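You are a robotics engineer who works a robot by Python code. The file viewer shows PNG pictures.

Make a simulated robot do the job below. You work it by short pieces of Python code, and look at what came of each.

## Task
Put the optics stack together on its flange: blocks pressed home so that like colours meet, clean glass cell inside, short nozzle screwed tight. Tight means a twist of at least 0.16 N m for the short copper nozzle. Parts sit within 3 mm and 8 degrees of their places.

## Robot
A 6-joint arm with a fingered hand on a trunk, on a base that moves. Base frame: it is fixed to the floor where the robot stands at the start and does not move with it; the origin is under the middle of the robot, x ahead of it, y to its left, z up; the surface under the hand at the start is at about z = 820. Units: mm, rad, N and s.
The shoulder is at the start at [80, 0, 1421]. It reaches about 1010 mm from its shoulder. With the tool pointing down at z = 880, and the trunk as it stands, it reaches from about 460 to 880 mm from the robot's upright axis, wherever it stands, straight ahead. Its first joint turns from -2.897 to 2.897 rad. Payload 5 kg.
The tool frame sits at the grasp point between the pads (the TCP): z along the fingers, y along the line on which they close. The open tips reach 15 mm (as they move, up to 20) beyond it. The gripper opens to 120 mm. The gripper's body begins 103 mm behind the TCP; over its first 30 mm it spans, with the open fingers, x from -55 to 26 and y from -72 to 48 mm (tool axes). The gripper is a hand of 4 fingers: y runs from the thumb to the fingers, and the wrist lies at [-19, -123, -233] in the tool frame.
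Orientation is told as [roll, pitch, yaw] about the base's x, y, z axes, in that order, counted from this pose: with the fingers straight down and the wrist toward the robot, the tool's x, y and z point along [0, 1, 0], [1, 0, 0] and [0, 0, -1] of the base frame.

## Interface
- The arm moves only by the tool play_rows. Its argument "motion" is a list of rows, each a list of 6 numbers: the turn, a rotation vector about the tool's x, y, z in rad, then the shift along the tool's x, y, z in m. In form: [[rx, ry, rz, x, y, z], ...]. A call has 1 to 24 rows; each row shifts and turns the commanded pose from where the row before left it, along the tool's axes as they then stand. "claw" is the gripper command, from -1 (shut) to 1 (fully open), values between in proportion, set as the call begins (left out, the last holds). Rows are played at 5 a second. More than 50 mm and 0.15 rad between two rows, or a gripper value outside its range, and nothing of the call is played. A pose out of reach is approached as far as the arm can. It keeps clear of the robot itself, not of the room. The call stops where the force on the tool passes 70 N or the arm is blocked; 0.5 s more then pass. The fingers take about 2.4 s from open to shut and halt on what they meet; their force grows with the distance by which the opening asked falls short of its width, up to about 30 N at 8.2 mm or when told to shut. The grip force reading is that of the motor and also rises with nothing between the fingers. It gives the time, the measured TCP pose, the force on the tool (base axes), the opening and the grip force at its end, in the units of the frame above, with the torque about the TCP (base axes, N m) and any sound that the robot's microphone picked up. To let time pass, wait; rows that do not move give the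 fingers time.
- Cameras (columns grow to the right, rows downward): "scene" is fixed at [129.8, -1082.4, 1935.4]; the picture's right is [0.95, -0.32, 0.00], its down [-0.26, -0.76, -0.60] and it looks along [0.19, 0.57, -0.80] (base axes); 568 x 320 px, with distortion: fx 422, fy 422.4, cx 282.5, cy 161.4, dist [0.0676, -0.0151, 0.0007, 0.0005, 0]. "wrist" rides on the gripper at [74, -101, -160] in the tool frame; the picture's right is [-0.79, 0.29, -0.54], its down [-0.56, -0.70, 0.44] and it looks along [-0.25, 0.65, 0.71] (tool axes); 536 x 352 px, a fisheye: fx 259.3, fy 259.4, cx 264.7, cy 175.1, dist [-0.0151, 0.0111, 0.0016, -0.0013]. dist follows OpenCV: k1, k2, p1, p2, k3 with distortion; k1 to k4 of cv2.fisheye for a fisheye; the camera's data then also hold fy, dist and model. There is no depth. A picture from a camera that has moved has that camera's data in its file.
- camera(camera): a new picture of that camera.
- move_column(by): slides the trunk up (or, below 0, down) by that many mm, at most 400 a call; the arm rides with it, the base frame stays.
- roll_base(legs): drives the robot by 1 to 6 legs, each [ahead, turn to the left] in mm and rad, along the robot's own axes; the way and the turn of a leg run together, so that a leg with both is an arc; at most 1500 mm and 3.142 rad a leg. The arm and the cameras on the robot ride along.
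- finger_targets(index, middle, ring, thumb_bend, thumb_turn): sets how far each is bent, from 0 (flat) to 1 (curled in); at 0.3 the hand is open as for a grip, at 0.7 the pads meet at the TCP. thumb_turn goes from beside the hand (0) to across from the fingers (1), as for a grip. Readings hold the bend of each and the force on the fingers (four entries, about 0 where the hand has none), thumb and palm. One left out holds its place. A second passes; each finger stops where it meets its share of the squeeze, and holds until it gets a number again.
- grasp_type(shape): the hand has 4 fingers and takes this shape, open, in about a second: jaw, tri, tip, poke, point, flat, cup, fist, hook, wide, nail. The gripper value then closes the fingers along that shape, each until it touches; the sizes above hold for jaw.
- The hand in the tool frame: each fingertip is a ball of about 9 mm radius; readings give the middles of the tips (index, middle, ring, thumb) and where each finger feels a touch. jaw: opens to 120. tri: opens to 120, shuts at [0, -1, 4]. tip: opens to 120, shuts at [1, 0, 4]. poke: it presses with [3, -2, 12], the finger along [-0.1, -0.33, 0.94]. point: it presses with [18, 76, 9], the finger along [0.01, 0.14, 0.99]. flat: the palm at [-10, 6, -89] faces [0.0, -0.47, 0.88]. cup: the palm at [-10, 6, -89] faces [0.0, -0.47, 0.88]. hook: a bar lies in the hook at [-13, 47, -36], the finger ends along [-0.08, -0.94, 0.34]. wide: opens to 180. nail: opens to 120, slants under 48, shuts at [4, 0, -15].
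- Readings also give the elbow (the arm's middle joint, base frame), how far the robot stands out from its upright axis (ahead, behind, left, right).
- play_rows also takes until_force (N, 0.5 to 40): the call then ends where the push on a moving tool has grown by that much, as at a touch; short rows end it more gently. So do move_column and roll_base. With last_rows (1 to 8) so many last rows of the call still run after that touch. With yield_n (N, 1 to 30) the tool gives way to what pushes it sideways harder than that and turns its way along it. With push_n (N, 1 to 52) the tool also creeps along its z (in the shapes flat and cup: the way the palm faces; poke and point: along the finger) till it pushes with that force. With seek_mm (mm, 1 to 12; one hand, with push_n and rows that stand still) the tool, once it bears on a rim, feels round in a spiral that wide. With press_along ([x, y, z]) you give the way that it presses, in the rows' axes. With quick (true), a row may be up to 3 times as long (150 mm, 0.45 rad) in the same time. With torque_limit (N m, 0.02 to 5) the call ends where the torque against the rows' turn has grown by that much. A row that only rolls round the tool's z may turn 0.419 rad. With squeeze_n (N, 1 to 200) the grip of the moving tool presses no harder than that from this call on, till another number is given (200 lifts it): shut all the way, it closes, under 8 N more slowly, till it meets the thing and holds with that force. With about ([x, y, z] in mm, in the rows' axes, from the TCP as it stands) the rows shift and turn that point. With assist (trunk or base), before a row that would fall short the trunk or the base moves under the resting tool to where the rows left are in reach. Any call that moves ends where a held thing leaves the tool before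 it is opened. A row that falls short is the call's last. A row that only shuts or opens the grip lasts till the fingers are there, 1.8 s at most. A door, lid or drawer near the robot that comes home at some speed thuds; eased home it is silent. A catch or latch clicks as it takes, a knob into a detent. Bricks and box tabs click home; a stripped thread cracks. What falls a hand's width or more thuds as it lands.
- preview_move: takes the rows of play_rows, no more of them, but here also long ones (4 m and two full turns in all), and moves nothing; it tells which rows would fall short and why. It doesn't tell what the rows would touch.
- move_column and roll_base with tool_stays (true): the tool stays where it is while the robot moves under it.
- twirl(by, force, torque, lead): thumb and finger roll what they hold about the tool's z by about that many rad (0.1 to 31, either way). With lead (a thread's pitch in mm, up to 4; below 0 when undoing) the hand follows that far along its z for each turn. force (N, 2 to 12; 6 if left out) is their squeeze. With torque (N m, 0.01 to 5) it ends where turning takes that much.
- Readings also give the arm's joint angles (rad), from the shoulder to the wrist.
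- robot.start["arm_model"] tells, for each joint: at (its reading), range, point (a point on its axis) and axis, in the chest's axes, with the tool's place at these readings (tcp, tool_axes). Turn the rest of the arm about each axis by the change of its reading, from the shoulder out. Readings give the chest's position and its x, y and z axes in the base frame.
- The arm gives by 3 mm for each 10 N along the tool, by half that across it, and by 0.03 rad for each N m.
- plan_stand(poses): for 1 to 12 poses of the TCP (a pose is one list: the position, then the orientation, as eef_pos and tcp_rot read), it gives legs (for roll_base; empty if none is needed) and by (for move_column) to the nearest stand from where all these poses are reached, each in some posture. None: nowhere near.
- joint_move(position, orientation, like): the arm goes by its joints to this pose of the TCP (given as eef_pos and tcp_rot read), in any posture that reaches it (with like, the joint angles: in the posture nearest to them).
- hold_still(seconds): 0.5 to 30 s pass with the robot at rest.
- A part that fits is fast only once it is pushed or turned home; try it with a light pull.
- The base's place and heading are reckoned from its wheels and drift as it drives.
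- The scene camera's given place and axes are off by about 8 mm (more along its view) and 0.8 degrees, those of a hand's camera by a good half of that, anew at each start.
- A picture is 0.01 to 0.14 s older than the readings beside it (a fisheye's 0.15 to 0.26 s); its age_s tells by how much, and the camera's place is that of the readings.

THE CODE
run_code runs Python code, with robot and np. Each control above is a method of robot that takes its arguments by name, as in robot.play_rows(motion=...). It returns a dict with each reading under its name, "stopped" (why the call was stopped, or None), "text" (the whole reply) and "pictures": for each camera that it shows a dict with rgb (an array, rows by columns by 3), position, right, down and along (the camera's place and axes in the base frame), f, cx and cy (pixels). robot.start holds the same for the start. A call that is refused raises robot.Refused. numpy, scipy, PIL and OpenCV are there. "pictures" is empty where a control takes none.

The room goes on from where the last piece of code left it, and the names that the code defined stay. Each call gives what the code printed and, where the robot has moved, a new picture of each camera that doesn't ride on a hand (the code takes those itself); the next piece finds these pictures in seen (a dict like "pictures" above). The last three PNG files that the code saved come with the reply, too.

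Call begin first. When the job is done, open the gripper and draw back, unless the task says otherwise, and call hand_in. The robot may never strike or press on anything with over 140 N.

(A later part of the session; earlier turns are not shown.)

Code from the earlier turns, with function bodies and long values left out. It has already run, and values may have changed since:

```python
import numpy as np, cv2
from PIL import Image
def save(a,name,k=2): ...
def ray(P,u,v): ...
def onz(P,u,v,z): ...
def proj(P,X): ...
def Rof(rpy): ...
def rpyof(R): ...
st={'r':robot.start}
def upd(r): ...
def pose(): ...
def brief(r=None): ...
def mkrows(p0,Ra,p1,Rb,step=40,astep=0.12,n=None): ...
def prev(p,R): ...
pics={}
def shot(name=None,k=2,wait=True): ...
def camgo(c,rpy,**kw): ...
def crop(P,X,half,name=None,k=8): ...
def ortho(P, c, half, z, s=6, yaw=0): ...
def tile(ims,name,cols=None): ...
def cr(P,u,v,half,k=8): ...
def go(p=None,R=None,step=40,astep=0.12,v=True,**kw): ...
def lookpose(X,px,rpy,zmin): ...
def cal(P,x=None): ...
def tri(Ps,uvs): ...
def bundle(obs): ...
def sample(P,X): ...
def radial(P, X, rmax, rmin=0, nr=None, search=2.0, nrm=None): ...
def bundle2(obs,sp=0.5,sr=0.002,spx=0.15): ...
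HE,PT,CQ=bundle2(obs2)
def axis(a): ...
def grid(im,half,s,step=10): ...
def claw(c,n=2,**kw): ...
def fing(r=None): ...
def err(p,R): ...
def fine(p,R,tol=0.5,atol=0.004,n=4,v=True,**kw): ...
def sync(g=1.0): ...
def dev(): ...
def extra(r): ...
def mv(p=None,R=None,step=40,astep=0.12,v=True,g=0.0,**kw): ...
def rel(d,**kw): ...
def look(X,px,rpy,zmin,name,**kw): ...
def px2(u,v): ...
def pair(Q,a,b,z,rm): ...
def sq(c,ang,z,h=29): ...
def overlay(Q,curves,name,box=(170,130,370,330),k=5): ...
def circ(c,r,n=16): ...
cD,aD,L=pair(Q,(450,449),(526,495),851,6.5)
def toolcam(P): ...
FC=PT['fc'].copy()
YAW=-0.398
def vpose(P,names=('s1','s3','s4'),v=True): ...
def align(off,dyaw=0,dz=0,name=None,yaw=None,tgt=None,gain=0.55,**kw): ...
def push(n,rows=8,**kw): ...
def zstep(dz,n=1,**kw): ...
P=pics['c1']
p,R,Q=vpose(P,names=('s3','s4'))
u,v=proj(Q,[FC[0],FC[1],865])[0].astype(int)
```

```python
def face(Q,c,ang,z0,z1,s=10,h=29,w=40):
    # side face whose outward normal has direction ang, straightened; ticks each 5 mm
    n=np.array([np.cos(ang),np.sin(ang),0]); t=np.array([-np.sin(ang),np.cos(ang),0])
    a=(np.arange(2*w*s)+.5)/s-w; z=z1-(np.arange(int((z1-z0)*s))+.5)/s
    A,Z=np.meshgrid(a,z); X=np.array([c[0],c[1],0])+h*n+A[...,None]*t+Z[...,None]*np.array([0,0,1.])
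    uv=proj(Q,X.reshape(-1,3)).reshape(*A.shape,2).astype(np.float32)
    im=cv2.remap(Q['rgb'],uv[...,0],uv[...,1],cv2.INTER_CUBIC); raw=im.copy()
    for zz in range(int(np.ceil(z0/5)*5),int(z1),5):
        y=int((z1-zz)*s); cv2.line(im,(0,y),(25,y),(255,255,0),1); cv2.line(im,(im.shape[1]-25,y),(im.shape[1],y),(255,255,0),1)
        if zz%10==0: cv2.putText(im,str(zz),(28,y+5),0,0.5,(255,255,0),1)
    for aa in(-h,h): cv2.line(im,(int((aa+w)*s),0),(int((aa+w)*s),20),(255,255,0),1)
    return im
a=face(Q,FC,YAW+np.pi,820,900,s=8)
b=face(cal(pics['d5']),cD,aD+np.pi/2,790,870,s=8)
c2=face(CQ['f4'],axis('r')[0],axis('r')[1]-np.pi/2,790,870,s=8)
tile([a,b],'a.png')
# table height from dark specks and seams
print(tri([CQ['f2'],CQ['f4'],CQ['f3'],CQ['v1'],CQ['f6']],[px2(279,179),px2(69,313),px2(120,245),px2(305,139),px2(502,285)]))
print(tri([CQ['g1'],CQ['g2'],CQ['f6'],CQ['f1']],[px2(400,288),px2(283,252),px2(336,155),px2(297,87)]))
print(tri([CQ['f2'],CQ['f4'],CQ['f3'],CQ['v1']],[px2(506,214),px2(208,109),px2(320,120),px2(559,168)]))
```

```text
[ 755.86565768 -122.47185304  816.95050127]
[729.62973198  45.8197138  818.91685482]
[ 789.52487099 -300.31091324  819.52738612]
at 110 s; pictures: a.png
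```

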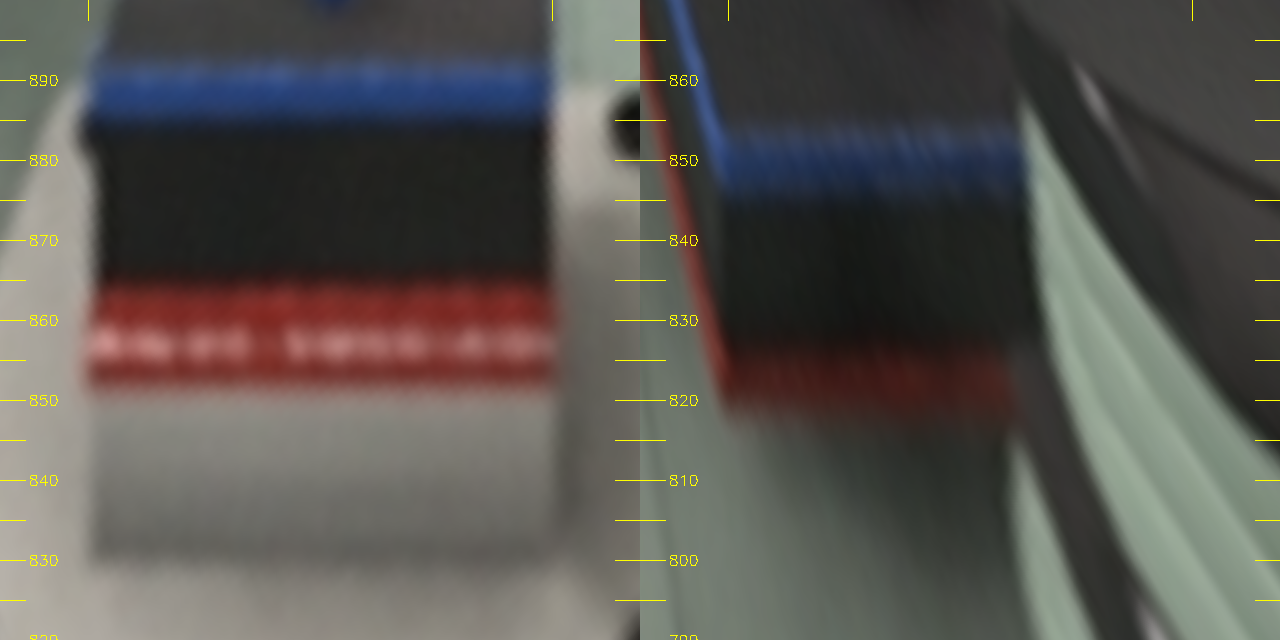

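```python
cW,aW,_=axis('b'); yawW=aW-np.pi
mv([480,-330,930],[0,0,-0.9])
prev([cW[0],cW[1],890],[0,0,yawW])
mv([cW[0],cW[1],900],[0,0,yawW],g=0.5)
Q=cal(shot('w3')); print(dev(),st['r']['joint angles'])
overlay(Q,[sq(cW,aW,845),sq(cW,aW,819)],'a.png',box=(150,150,350,350))
```

```text
t 111.2 pos [479.3, -331.7, 930.9] rot [-0.003, 0.005, -0.903] F [0.3, -0.1, 0.1] T [-0.02, -0.01, 0.0] gap 88.1 grip 0.0 stop None
   dev [-0.7 -1.7  0.9] [ 0.0021  0.0055 -0.003 ] ["joints allow a turn about the tool's z of: [1.222, -1.745]"]
every row is in reach
fingertips at the last pose, as now bent (base frame): [[553.0, -485.0, 886.0], [530.0, -484.0, 886.0], [512.0, -421.0, 956.0], [548.0, -378.0, 887.0]]
t 113.1 pos [542.7, -433.7, 903.6] rot [-0.002, -0.004, -1.644] F [-0.1, 0.4, 0.3] T [0.0, -0.04, 0.01] gap 88.1 grip 0.1 stop None
   dev [-0.5 -1.1  3.6] [-0.0038  0.0023 -0.0035] ["joints allow a turn about the tool's z of: [1.222, -2.618]"]
(array([-0.3, -0.3,  2.1]), array([-0.003 ,  0.0002,  0.0002])) [0.597, 0.45, 0.0, 1.426, -0.552, -1.52, 0.97]
at 114 s; pictures: scene, w3.png, a.png
```

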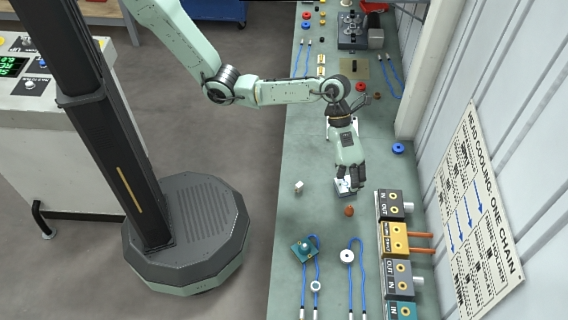

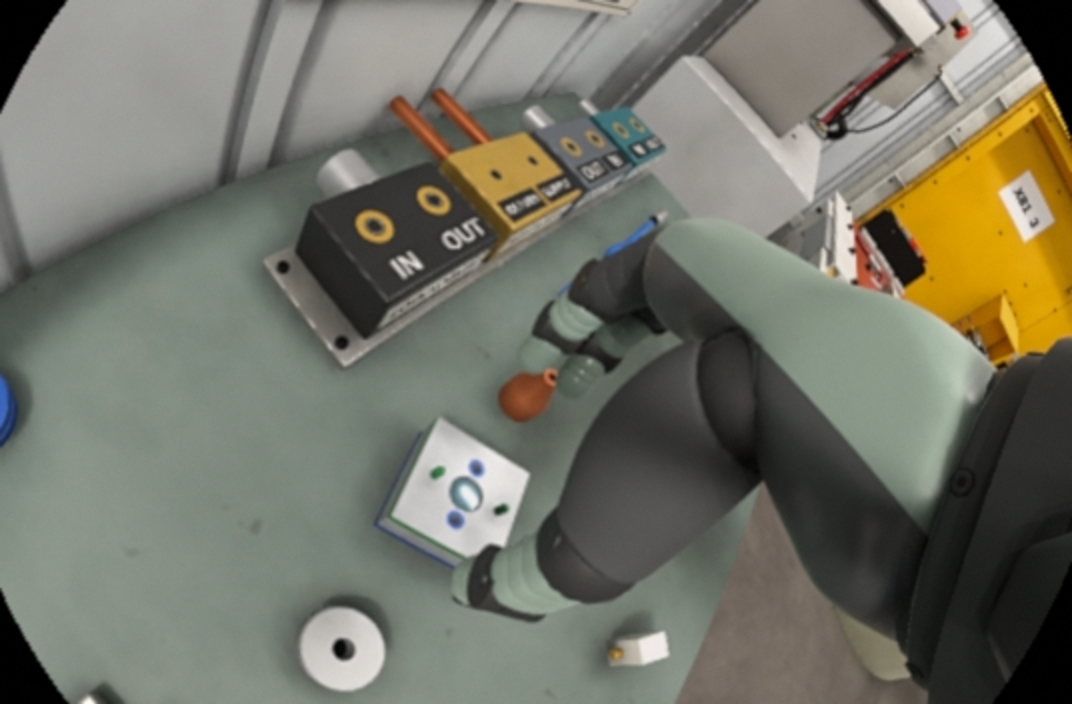

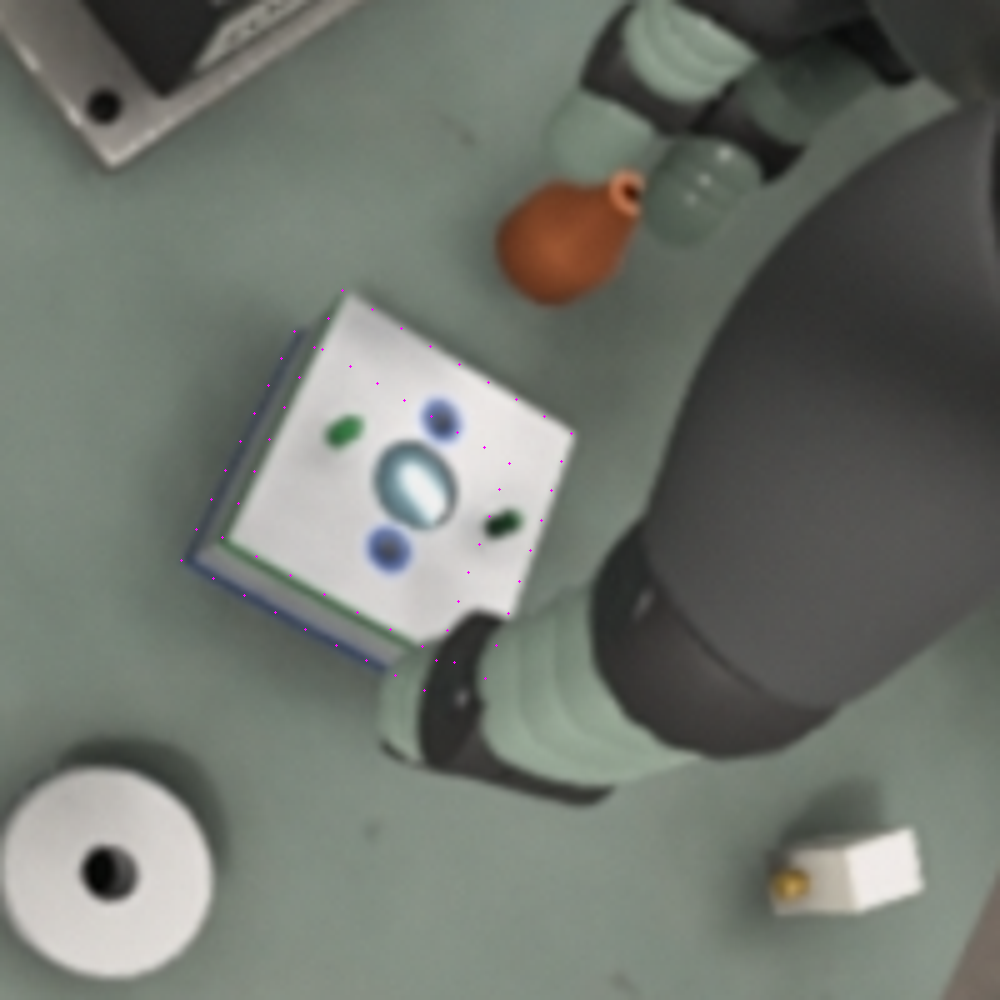

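```python
NT=tri([CQ['w1'],CQ['w2'],CQ['v2'],CQ['v3'],CQ['t3'],Q],[px2(453,519),px2(385,541),px2(526,423),px2(153,201),px2(198,89),px2(551,377)]); print('nozzle tip',NT, np.linalg.norm((NT-cW)[:2]))
c2,a2,L=pair(Q,(456,520),(477,468),844.9,5.5); print(c2,a2,L,cW,aW)
cW=(cW+c2)/2
claw(0.28,3)
mv([cW[0],cW[1],870],[0,0,yawW],step=10,g=0.5)
mv([cW[0],cW[1],838.5],[0,0,yawW],step=8,until_force=5)
Q=cal(shot('w4')); print(dev())
T=toolcam(pics['w4']); zt=844.9-pose()[0][2]
A=radial(T,[-15,0,zt],5.5); B=radial(T,[15,0,zt],5.5); print(A,B)
overlay(Q,[sq(cW,aW,845),sq(cW,aW,819)],'a.png',box=(170,150,330,330))
```

```text
nozzle tip [ 519.15907669 -516.77260565  854.5567572 ] 87.49562871320722
[ 542.10848095 -432.89522245  844.9       ] 1.5033548976745728 30.162774086479335 [ 543.21032337 -432.64756433  844.87600825] 1.5011141793928942
t 116.0 pos [544.6, -432.9, 870.0] rot [0.001, 0.003, -1.641] F [0.2, 0.1, -0.2] T [0.02, 0.0, 0.0] gap 76.8 grip 0.2 stop None
   dev [ 1.9 -0.1  0. ] [ 0.0029 -0.0012 -0.0005] ["joints allow a turn about the tool's z of: [1.047, -2.443]"]
t 117.7 pos [543.2, -433.1, 837.4] rot [0.001, 0.003, -1.641] F [0.8, 0.4, -1.2] T [0.01, -0.01, 0.02] gap 76.8 grip 0.1 stop None
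   dev [ 0.5 -0.3 -1.1] [ 0.0029 -0.0012 -0.0005] ["joints allow a turn about the tool's z of: [0.873, -2.443]"]
(array([ 0.6, -0.5, -0.9]), array([ 0.0029, -0.0012, -0.0005]))
[-14.74213562  -1.32403412   7.3       ] [15.48407288 -0.40355682  7.3       ]
at 118 s; pictures: scene, w4.png, a.png
```

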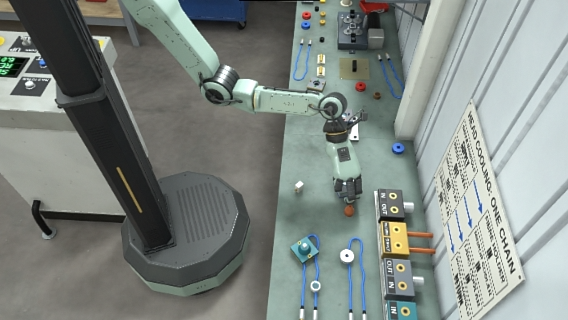

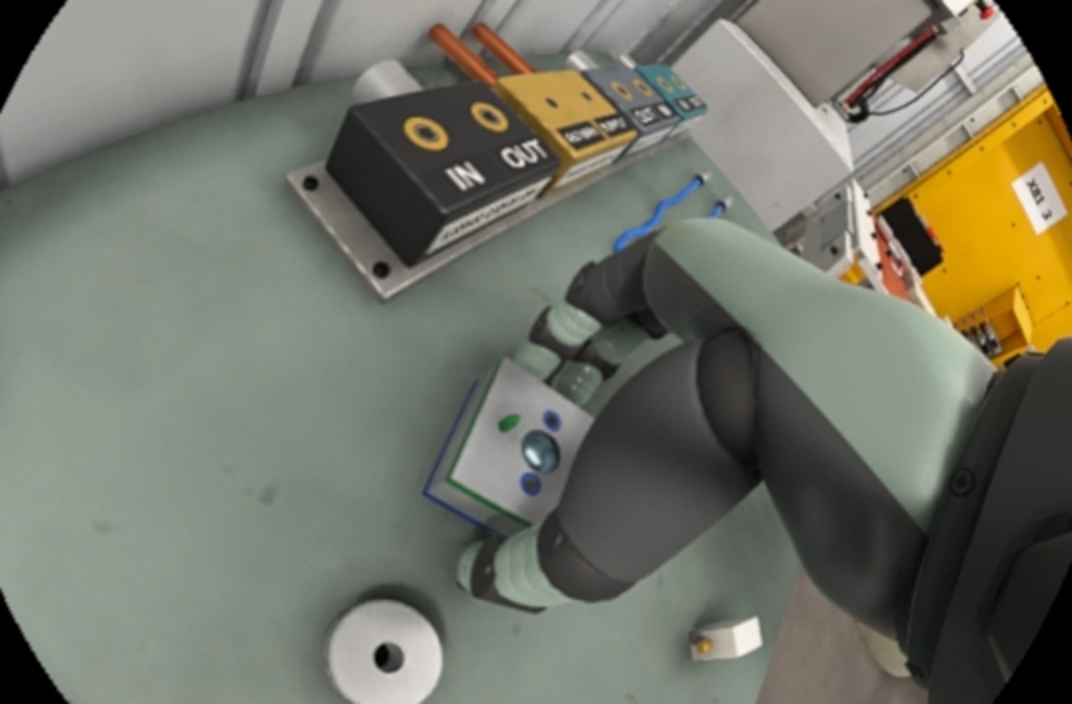

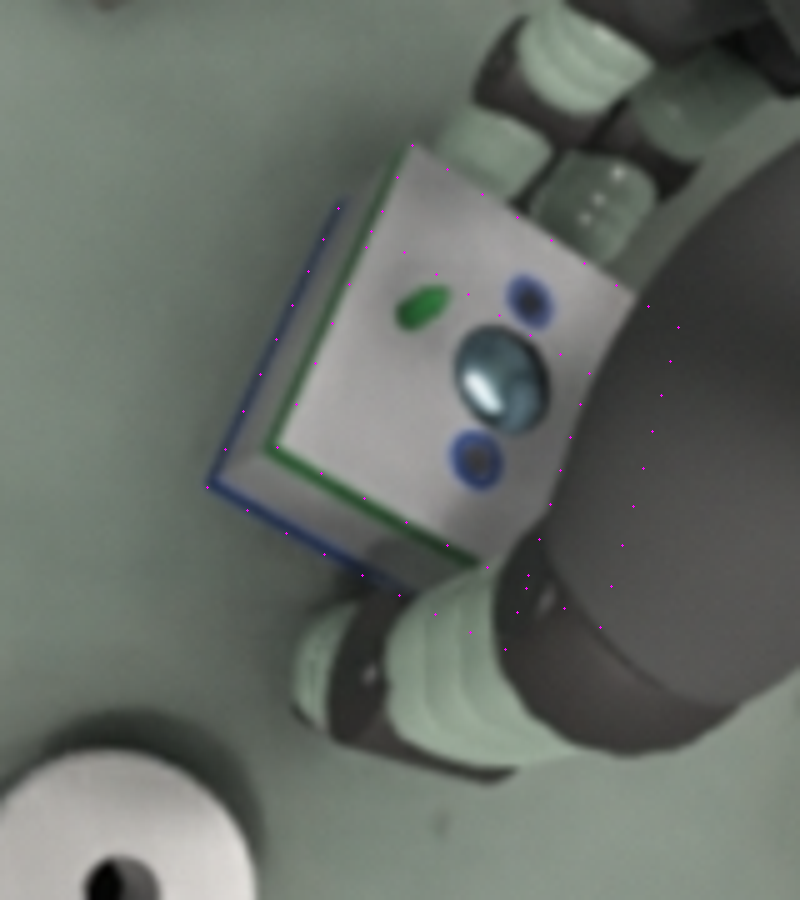

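```python
claw(-1,8); brief(); fing()
zt=844.9-pose()[0][2]
rel([0,0,25],step=8); rel([0,0,80],step=20)
mv([FC[0],FC[1],945],[0,0,YAW],step=25,astep=0.1,g=0.6)
P=shot('p5'); T=toolcam(P)
A=radial(T,[-15,0,zt],4.8); B=radial(T,[15,0,zt],4.8); print(A,B)
p,R,Q=vpose(P,names=('s1','s4')); print(p)
overlay(T,[sq((A+B)/2,0,zt),sq((A+B)/2,0,zt-26),circ(A,4.5),circ(B,4.5)],'a.png',box=(170,150,330,330),k=6)
```

```text
t 121.2 pos [543.3, -433.3, 837.4] rot [0.003, 0.004, -1.641] F [-0.2, -0.2, -1.2] T [0.04, -0.03, 0.02] gap 48.3 grip 30.1 stop None
gap 48.3 grip 30.1 bend [0.54, 0.54, 1.0, 0.55, 1.0] ff [14.5, 14.2, 0.0, 0.0, 28.4, 0.0] tips [[11.0, 34.4, 4.8], [-11.4, 33.9, 4.3], [-33.1, -5.1, -77.7], [0.0, -37.5, 4.4]] [('touch', [[10.8, 28.1, 5.0], [-11.9, 28.0, 4.3], None, [0.1, -29.6, 3.6]])]
t 122.5 pos [540.9, -431.6, 863.1] rot [0.003, 0.003, -1.641] F [0.0, 0.2, -1.5] T [-0.02, 0.0, -0.02] gap 48.0 grip 30.1 stop None
   dev [-1.8  1.2 -0.4] [ 0.0028 -0.0032 -0.0005] ['touch: [[11.3, 27.9, 5.3], [-11.7, 28.9, 4.6], -, [0.1, -29.9, 4.4]]', "joints allow a turn about the tool's z of: [1.047, -2.443]"]
t 123.7 pos [543.7, -431.5, 943.9] rot [0.003, 0.003, -1.641] F [0.6, 0.0, -3.2] T [0.03, 0.0, 0.02] gap 47.8 grip 29.9 stop None
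   dev [1.  1.3 0.4] [ 0.0028 -0.0032 -0.0005] ['touch: [[10.7, 28.3, 5.4], [-11.8, 27.8, 5.3], -, [-0.2, -29.6, 4.1]]', "joints allow a turn about the tool's z of: [1.396, -2.793]"]
t 126.8 pos [631.8, -201.0, 944.7] rot [-0.003, 0.006, -0.393] F [0.1, -0.1, -1.5] T [0.0, 0.01, -0.01] gap 47.7 grip 30.0 stop None
   dev [-2.1 -0.2 -0.3] [-0.0005  0.0067  0.005 ] ['touch: [[10.7, 27.6, 4.8], [-11.9, 27.9, 4.2], -, [-0.3, -30.1, 3.7]]', "joints allow a turn about the tool's z of: [1.571, -1.92]"]
[-16.16711426   0.06126709   7.5       ] [14.29724121 -0.06606445  7.5       ]
  vpose corr [-0.47  1.17 -0.43] [ 0.0007  0.0004 -0.    ] chi2 3.1
[ 631.53328578 -199.9288033   944.26884904]
at 127 s; pictures: scene, p5.png, a.png
```

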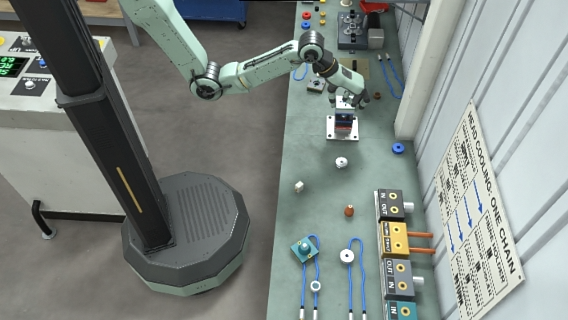

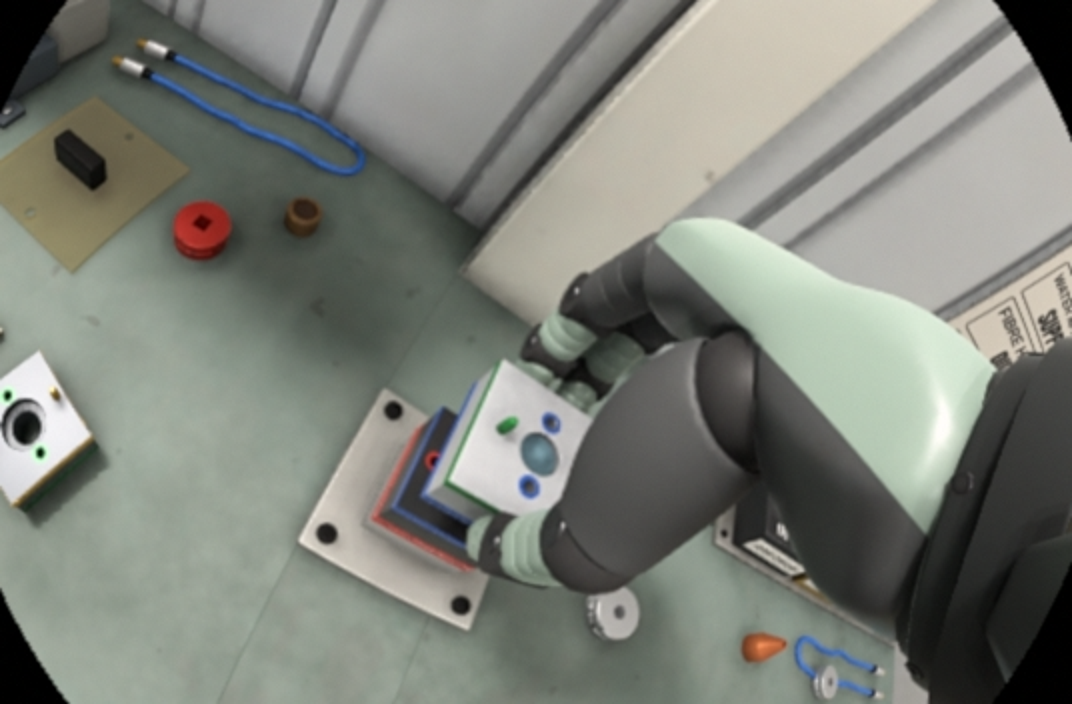

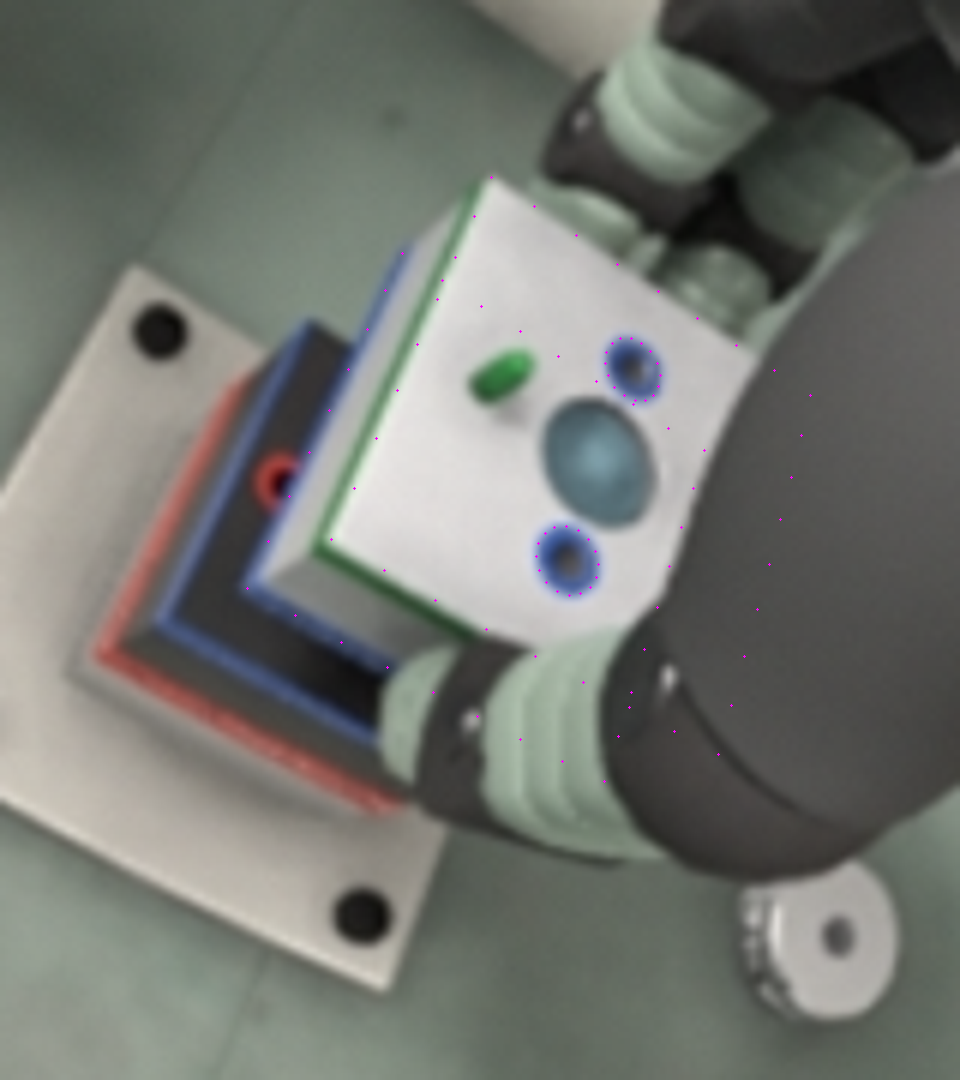

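```python
off=np.array([-0.93,0,-18.7]); TG=FC+np.array([-0.2,0.5,0])
align(off,tgt=TG,gain=0.7,dz=-14); align(off,tgt=TG,gain=0.5,dz=-6); align(off,tgt=TG,gain=0.4,dz=-1.5); align(off,tgt=TG,gain=0)
rel([0,0,-14],step=1.5,until_force=6)
Q=align(off,tgt=TG,gain=0,name='p6')
```

```text
vpose corr [-0.5   1.09 -0.26] [ 0.0007  0.0005 -0.0001] chi2 2.8
  part at [ 630.5 -199.7  925.8] err [ 3.13 -0.61] ang [ 0.0002 -0.0063 -0.0049] F [-0.22, 0.3, -2.14]
  vpose corr [ 0.15  1.27 -0.12] [ 0.0006 -0.      0.0001] chi2 2.9
  part at [ 633.8 -198.5  910.2] err [-0.14 -1.77] ang [ 0.0016  0.0002 -0.0021] F [-0.01, 0.11, -2.39]
  vpose corr [-0.91  0.54 -0.56] [0.0001 0.0008 0.0006] chi2 2.9
  part at [ 632.4 -200.7  903.8] err [1.23 0.47] ang [ 0.0021 -0.0007 -0.0026] F [-0.42, 0.1, -1.93]
  vpose corr [ 0.41  0.91 -0.75] [ 0.0004 -0.0002  0.0001] chi2 3.0
  part at [ 635.1 -200.1  901.7] err [-1.41 -0.21] ang [ 0.0018  0.0003 -0.0021] F [0.04, -0.04, -2.0]
t 133.9 pos [636.2, -201.5, 913.0] rot [-0.002, -0.003, -0.402] F [1.8, 0.3, 4.0] T [0.04, 0.09, 0.03] gap 46.6 grip 29.1 stop None
   dev [ 0.3 -1.1  6.6] [-0.0012 -0.0016 -0.0061] ['touch: [[12.1, 27.0, 4.9], [-11.4, 27.6, 5.2], -, [0.9, -29.7, 3.8]]', "joints allow a turn about the tool's z of: [1.745, -2.443]"]
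  vpose corr [-0.3   0.79 -0.61] [ 0.0003  0.0001 -0.0005] chi2 2.2
  part at [ 635.1 -200.4  893.7] err [-1.43  0.13] ang [0.0027 0.0018 0.0045] F [1.74, -0.03, 3.18]
at 134 s; pictures: scene, p6.png
```

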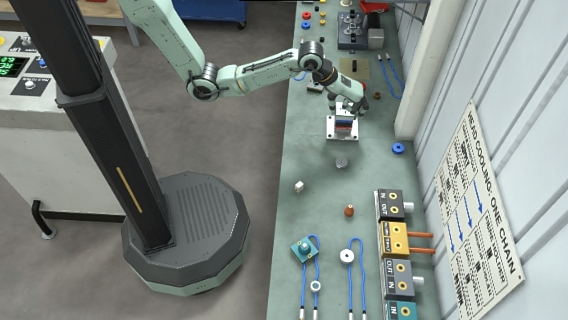

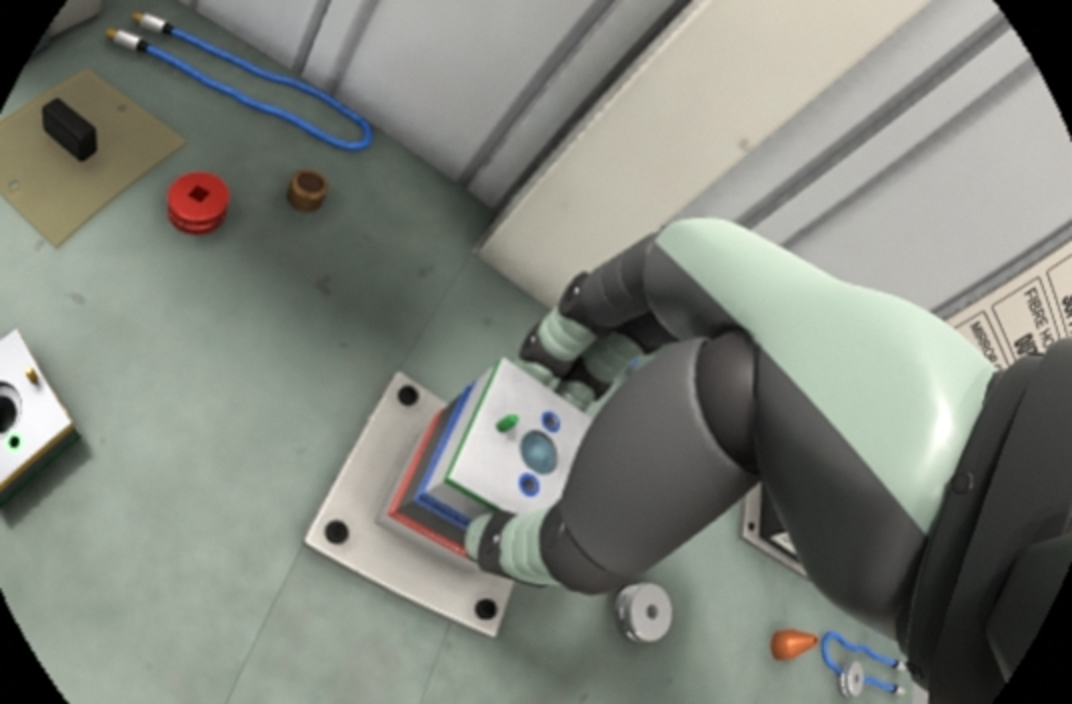

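```python
push(8,6); push(15,6); push(25,8)
Q=align(off,tgt=TG,gain=0,name='p7'); T=toolcam(pics['p7']); print(radial(T,[-16,0,zt],4.8),radial(T,[14,0,zt],4.8))
```

```text
t 135.8 pos [635.9, -201.2, 913.0] rot [-0.002, -0.005, -0.402] F [1.5, -0.3, 6.7] T [0.03, 0.12, 0.0] gap 46.6 grip 29.6 stop None
   ['mean force: [0.38, 0.5, 5.52]', 'touch: [[11.7, 28.0, 5.5], [-11.2, 28.2, 5.2], -, [0.8, -29.9, 3.7]]', 'heard: snap']
t 137.2 pos [636.1, -201.2, 912.6] rot [-0.002, -0.009, -0.403] F [-0.1, 0.4, 13.9] T [0.04, 0.12, 0.0] gap 46.5 grip 30.0 stop None
   ['mean force: [-0.21, 0.29, 11.12]', 'touch: [[11.7, 28.1, 4.4], [-11.0, 27.9, 5.5], -, [1.4, -30.4, 3.8]]']
t 139.0 pos [637.0, -201.1, 909.9] rot [0.0, -0.016, -0.403] F [-2.0, 1.2, 21.8] T [0.05, 0.02, -0.03] gap 47.2 grip 29.7 stop None
   ['mean force: [-1.75, 1.2, 20.43]', 'touch: [[11.0, 27.1, 3.9], [-11.6, 26.7, 4.3], -, [1.1, -30.9, 3.7]]']
  vpose corr [-0.28 -0.62  0.02] [-0.0004  0.0001 -0.0003] chi2 1.1
  part at [ 636.1 -201.5  891.2] err [-2.48  1.21] ang [0.0066 0.0146 0.0053] F [-2.15, 1.52, 21.53]
[-15.20228729  -0.80118103   7.5       ] [15.17354279 -0.5488739   7.5       ]
at 140 s; pictures: scene, p7.png
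```

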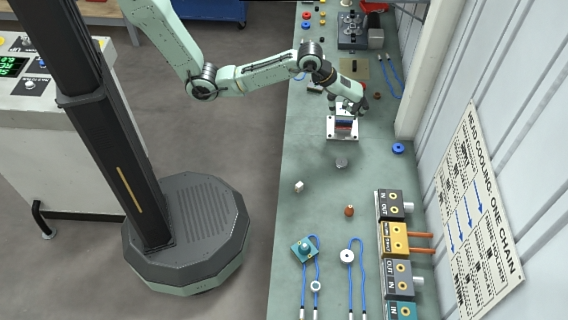

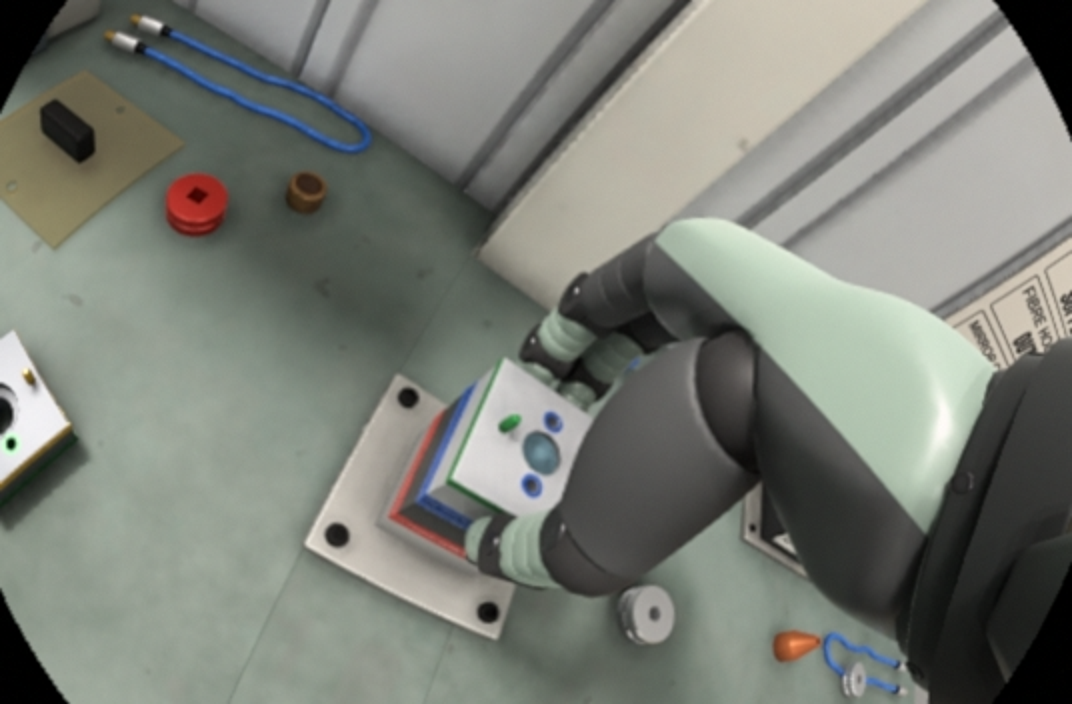

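```python
def pulltest(lim=-5.5,first=9):
    zstep(first,4); z0=None
    for i in range(14):
        r=zstep(1.5)
        if z0 is None and r['mean force'][2]<1: z0=r['eef_pos'][2]
        if r['mean force'][2]<lim or (z0 and r['eef_pos'][2]>z0+3): break
    zstep(-3,2)
pulltest()
claw(0.45,6); sync(); brief()
rel([0,0,50],step=15,g=0.5)
look([FC[0],FC[1],900],(170,230),[0,0.1,-0.4],950,'c2')
look([FC[0],FC[1],890],(230,130),[0,-0.35,-0.4],890,'c3')
p,R,Q2=vpose(pics['c2'],names=('s3','s4'))
p,R,Q3=vpose(pics['c3'],names=('s3','s4'))
Image.fromarray(face(Q3,FC,YAW+np.pi,820,930,s=8)).save('a.png')
```

```text
z [636.0, -201.1, 910.4] F [1.91, -0.11, 9.38] None []
z [635.9, -201.1, 910.7] F [2.4, -0.18, 5.89] None []
z [635.8, -201.2, 910.8] F [3.53, 0.65, 3.84] None []
z [635.6, -201.7, 910.6] F [3.48, 1.68, 1.23] None []
z [635.4, -201.6, 910.8] F [4.82, 1.07, -1.16] None []
z [635.3, -201.6, 910.9] F [5.03, 1.34, -2.93] None []
z [635.4, -201.6, 911.1] F [4.29, 1.5, -5.47] None []
z [635.1, -202.7, 912.1] F [4.05, 1.02, -7.41] None []
z [635.2, -202.6, 912.0] F [3.63, -0.04, -4.64] None []
t 149.2 pos [634.2, -201.7, 912.2] rot [-0.001, -0.001, -0.402] F [-0.4, 0.0, 0.2] T [-0.02, 0.0, -0.04] gap 86.3 grip 0.0 stop None
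t 150.5 pos [634.0, -201.8, 963.2] rot [-0.001, -0.001, -0.402] F [0.1, -0.9, -0.4] T [0.01, -0.02, 0.02] gap 86.3 grip 0.0 stop None
   dev [-0.2 -0.1  1. ] [-0. -0.  0.] ["joints allow a turn about the tool's z of: [1.396, -1.745]"]
t 151.3 pos [632.0, -265.0, 962.0] rot [0.008, 0.105, -0.395] F [0.7, 0.3, 1.0] T [0.01, -0.01, -0.02] gap 86.3 grip 0.0 stop None
   dev [-0.8 -0.7  1.4] [0.0093 0.0015 0.0042] ["joints allow a turn about the tool's z of: [1.571, -1.92]"]
t 153.3 pos [472.9, -198.4, 913.7] rot [0.005, -0.327, -0.396] F [0.0, -0.7, -0.6] T [0.02, 0.01, -0.01] gap 86.3 grip 0.0 stop None
   dev [10.  -5.6  2.9] [0.0133 0.0194 0.0057] ["out of reach, approached as far as the arm can: row 5 (row 5: the arm would meet the robot's body; short by 11.0 mm and 0.017 rad)", "joints allow a turn about the tool's z of: [0.0, -1.745]"]
  vpose corr [ 0.73 -0.28  0.16] [-0.0002 -0.0006 -0.0001] chi2 1.2
  vpose corr [-0.51  1.08  0.13] [ 0.0013 -0.0001  0.0002] chi2 6.9
at 154 s; pictures: scene, c2.png, c3.png, a.png
```

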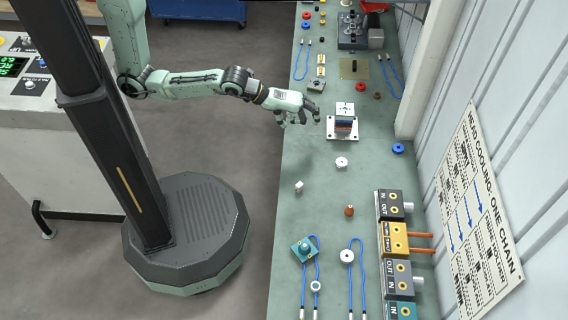

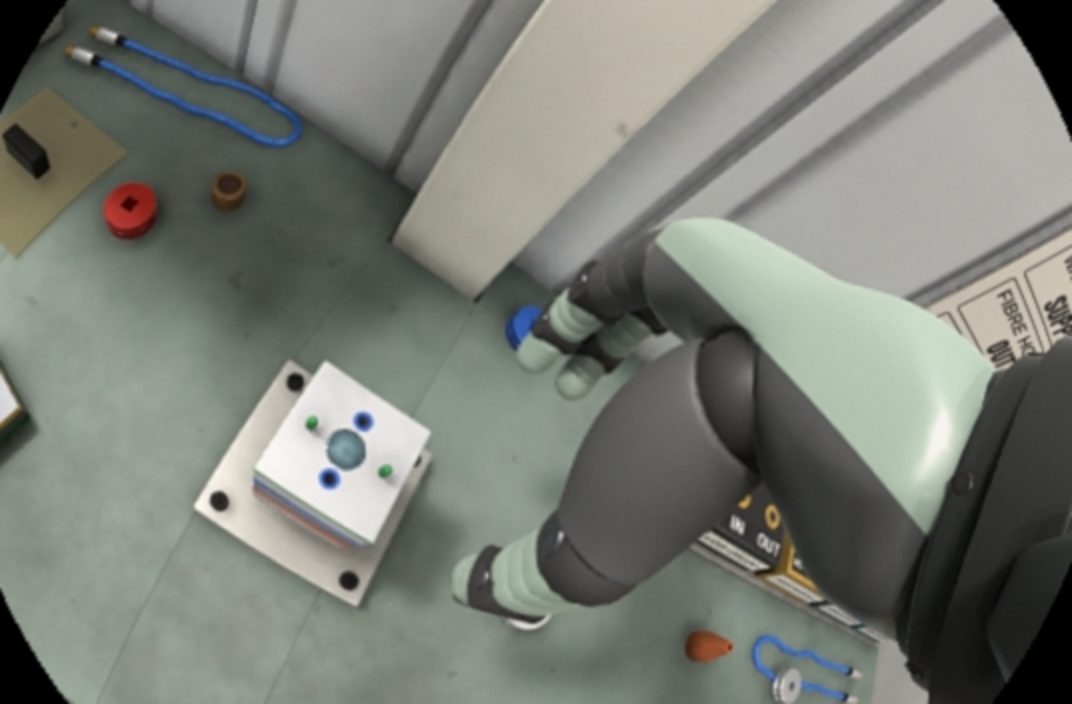

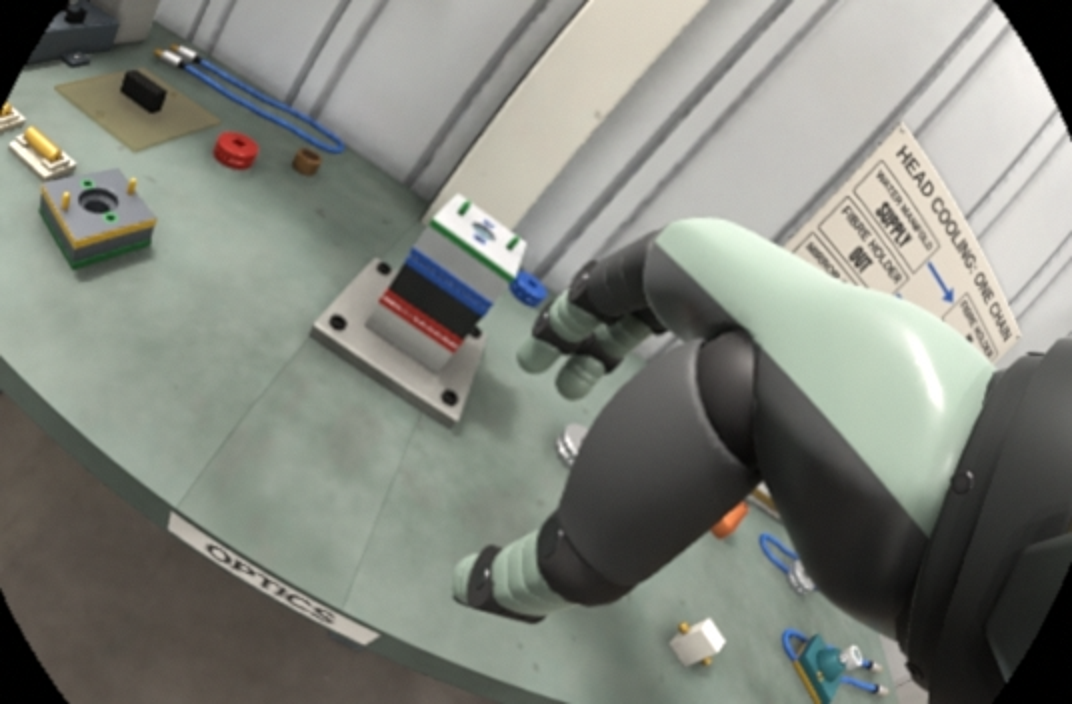

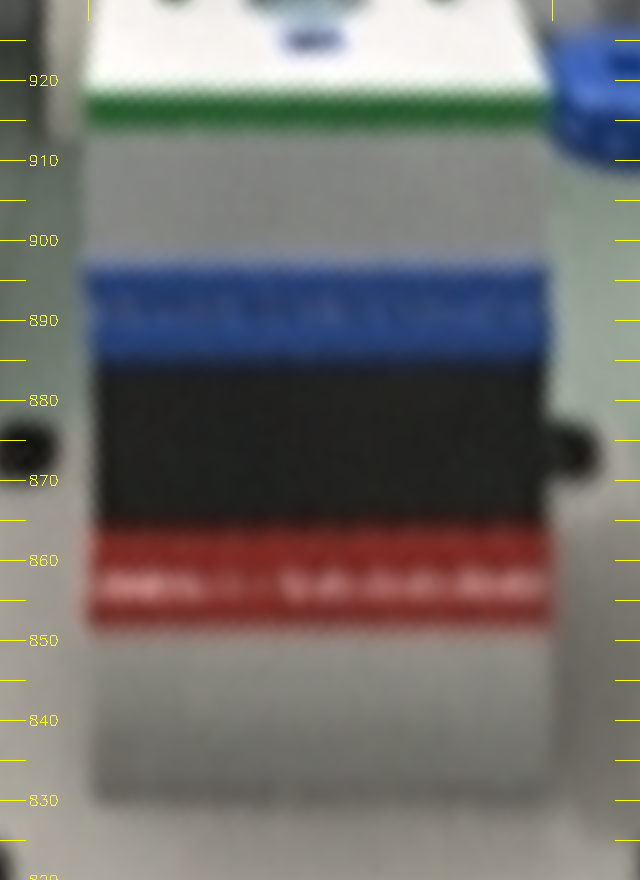

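```python
c,a,L=pair(Q2,(363,421),(329,479),919,4.8); print('white top',c,a,L)
cG,aG,_=axis('g'); yawG=aG-np.pi/2
mv([540,-100,960],[0,0,-0.5],g=0.5)
mv([cG[0],cG[1],930],[0,0,yawG])
mv([cG[0],cG[1],878],[0,0,yawG],step=15,g=0.5)
Q=cal(shot('g3')); print(dev(),st['r']['joint angles'])
overlay(Q,[sq(cG,aG,838.8),sq(cG,aG,819)],'a.png',box=(150,150,350,350))
```

```text
white top [ 633.97295753 -200.731465    919.        ] -0.40567608915041814 30.310569868176508
t 155.7 pos [540.2, -98.6, 958.7] rot [0.001, 0.001, -0.504] F [0.4, -0.5, 0.7] T [-0.02, -0.03, 0.01] gap 86.3 grip 0.1 stop None
   dev [ 0.2  1.4 -1.3] [ 0.0014  0.0004 -0.004 ] ["joints allow a turn about the tool's z of: [0.873, -1.571]"]
t 157.0 pos [626.5, 27.8, 928.9] rot [-0.004, -0.002, -0.666] F [-0.3, 0.3, 0.0] T [0.01, 0.0, 0.01] gap 86.3 grip 0.2 stop None
   dev [-1.  -2.7 -1.1] [-0.0044  0.0009 -0.0025] ["joints allow a turn about the tool's z of: [0.698, -2.443]"]
t 159.0 pos [627.3, 29.4, 878.2] rot [-0.003, -0.003, -0.666] F [-0.1, 0.8, 0.0] T [0.01, -0.01, 0.01] gap 86.3 grip 0.2 stop None
   dev [-0.2 -1.1  0.2] [-0.0042 -0.0005 -0.0025] ["joints allow a turn about the tool's z of: [1.047, -2.793]"]
(array([ 0. , -0.5, -0.1]), array([-0.0023,  0.0011, -0.0013])) [-0.204, 0.194, 0.0, 1.737, -0.483, -1.489, 0.798]
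at 160 s; pictures: scene, g3.png, a.png
```

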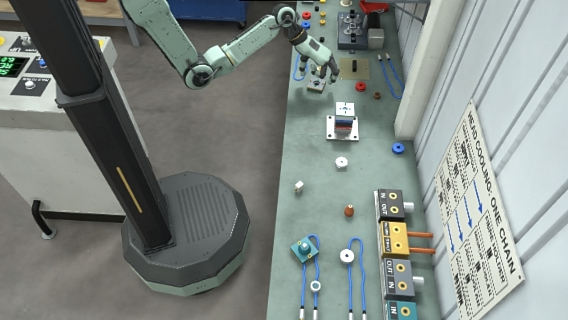

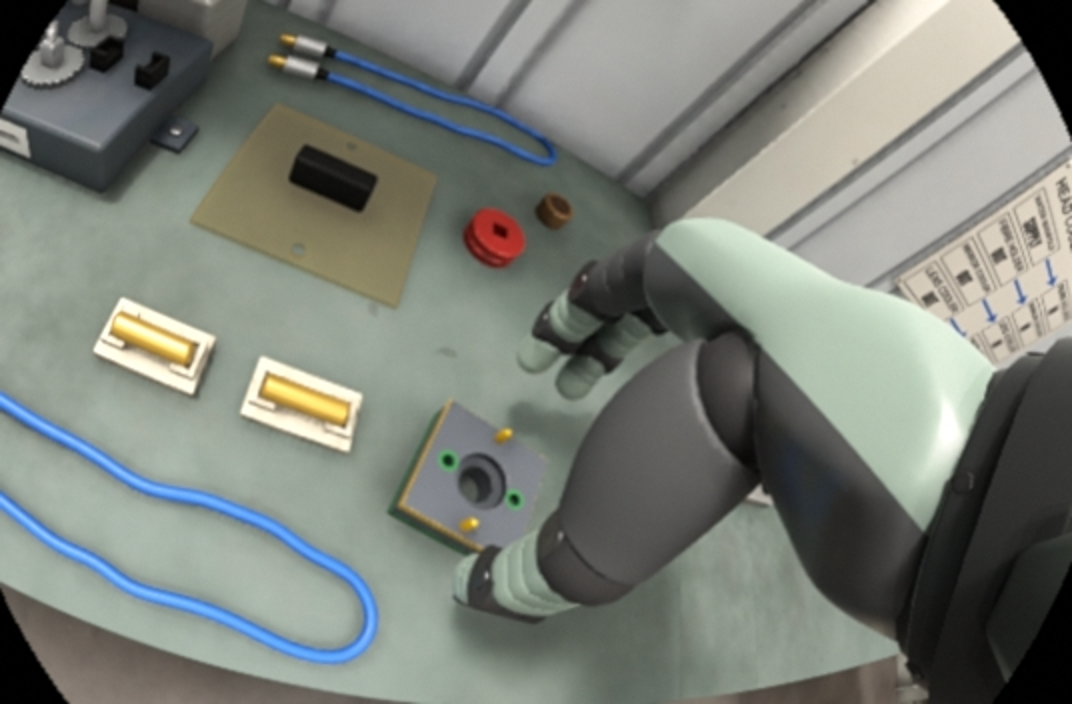

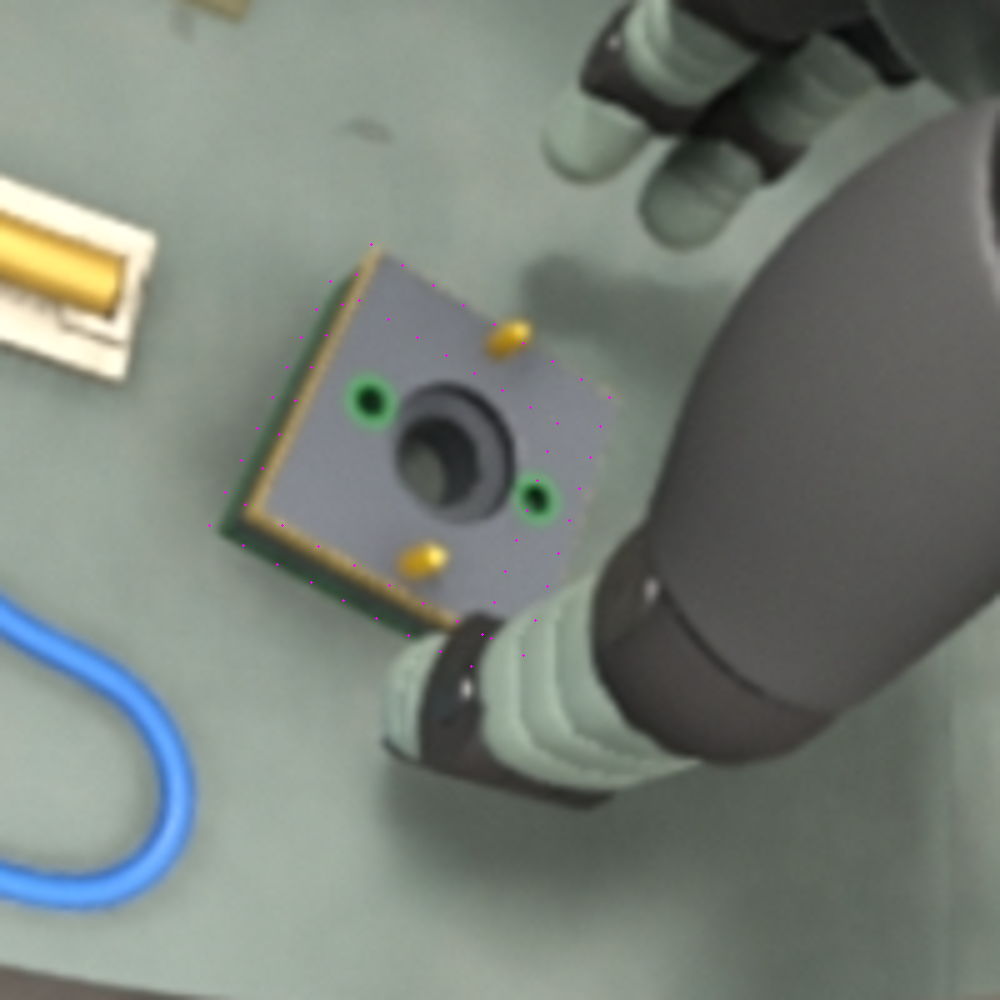

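```python
c2,a2,L=pair(Q,(448,460),(514,498),838.8,5); print(c2,a2,L,cG,aG)
cG=(cG+2*c2)/3
claw(0.28,3)
mv([cG[0],cG[1],835],[0,0,yawG],step=8,until_force=5)
claw(-1,8); brief(); fing()
zt=838.8-pose()[0][2]
P=shot('g4'); T=toolcam(P); print(radial(T,[0,18.7,zt],5))
rel([0,0,25],step=8); rel([0,0,105],step=20)
mv([FC[0],FC[1],965],[0,0,YAW],step=25,astep=0.1,g=0.6)
P=shot('p8'); T=toolcam(P)
A=radial(T,[0,18.7,zt],5); print(A)
p,R,Q=vpose(P); print(p)
cc=A-np.array([0,18.65,0])
overlay(T,[sq(cc,0,zt),sq(cc,0,zt-20),circ(A,4.5),circ(cc,13.5)],'a.png',box=(170,150,330,330),k=6)
```

```text
[626.47129472  28.3847076  838.8       ] 0.9096459583545018 37.377437599652765 [627.4858187   30.50546009 838.80969029] 0.9072931656200229
t 162.8 pos [625.8, 29.9, 835.1] rot [-0.004, -0.003, -0.666] F [0.5, 0.9, -0.5] T [0.0, -0.03, 0.05] gap 76.0 grip 0.1 stop None
   dev [-1.   0.8  0.1] [-0.005   0.0001 -0.0025] ['touch: [-, [-16.8, 46.7, 15.4], -, -]', "joints allow a turn about the tool's z of: [2.094, -3.316]"]
t 165.2 pos [625.7, 30.1, 835.3] rot [-0.003, -0.002, -0.666] F [0.3, 0.5, 1.5] T [0.04, -0.03, -0.01] gap 48.3 grip 29.8 stop None
gap 48.3 grip 29.8 bend [0.53, 0.53, 1.0, 0.55, 1.0] ff [16.3, 14.2, 0.0, 0.1, 30.0, 0.1] tips [[10.5, 35.2, 5.5], [-11.0, 34.8, 3.4], [-33.8, -7.5, -77.0], [0.4, -35.7, 3.2]] [('touch', [[11.7, 30.2, 5.2], [-11.6, 28.9, 4.1], None, [-0.3, -29.8, 3.8]])]
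[ 1.38337402 19.17967529  3.5       ]
t 166.8 pos [625.7, 28.7, 859.2] rot [-0.003, -0.002, -0.666] F [-1.5, -0.1, -1.2] T [0.0, 0.0, 0.01] gap 48.4 grip 29.6 stop None
   dev [-1.1 -0.4 -0.8] [-0.0036  0.0003 -0.0025] ['touch: [[10.8, 28.6, 5.7], [-12.0, 29.3, 4.0], -, [-0.9, -29.0, 3.5]]', "joints allow a turn about the tool's z of: [1.222, -3.665]"]
t 168.5 pos [628.1, 28.3, 964.3] rot [-0.003, -0.002, -0.666] F [1.3, -0.3, -1.9] T [-0.04, -0.01, -0.03] gap 47.2 grip 30.2 stop None
   dev [ 1.3 -0.8 -0.7] [-0.0036  0.0003 -0.0025] ['touch: [[10.6, 29.4, 4.6], [-11.0, 28.7, 5.3], -, [-1.0, -29.0, 3.5]]', "joints allow a turn about the tool's z of: [0.698, -2.269]"]
t 171.0 pos [634.5, -200.8, 962.9] rot [-0.001, 0.002, -0.402] F [0.4, -0.6, -2.0] T [0.01, 0.03, 0.0] gap 47.3 grip 30.1 stop None
   dev [ 0.6 -0.  -2.1] [-0.0001  0.0022 -0.004 ] ['touch: [[10.9, 29.3, 5.8], [-11.0, 29.3, 5.1], -, [-0.6, -28.5, 2.9]]', "joints allow a turn about the tool's z of: [1.396, -1.745]"]
[ 0.99831543 18.85472412  3.5       ]
  vpose corr [-0.51  0.14  0.36] [ 0.0001  0.0005 -0.0001] chi2 1.2
[ 633.89246755 -200.35813798  963.06047918]
at 171 s; pictures: scene, g4.png, p8.png, a.png
```

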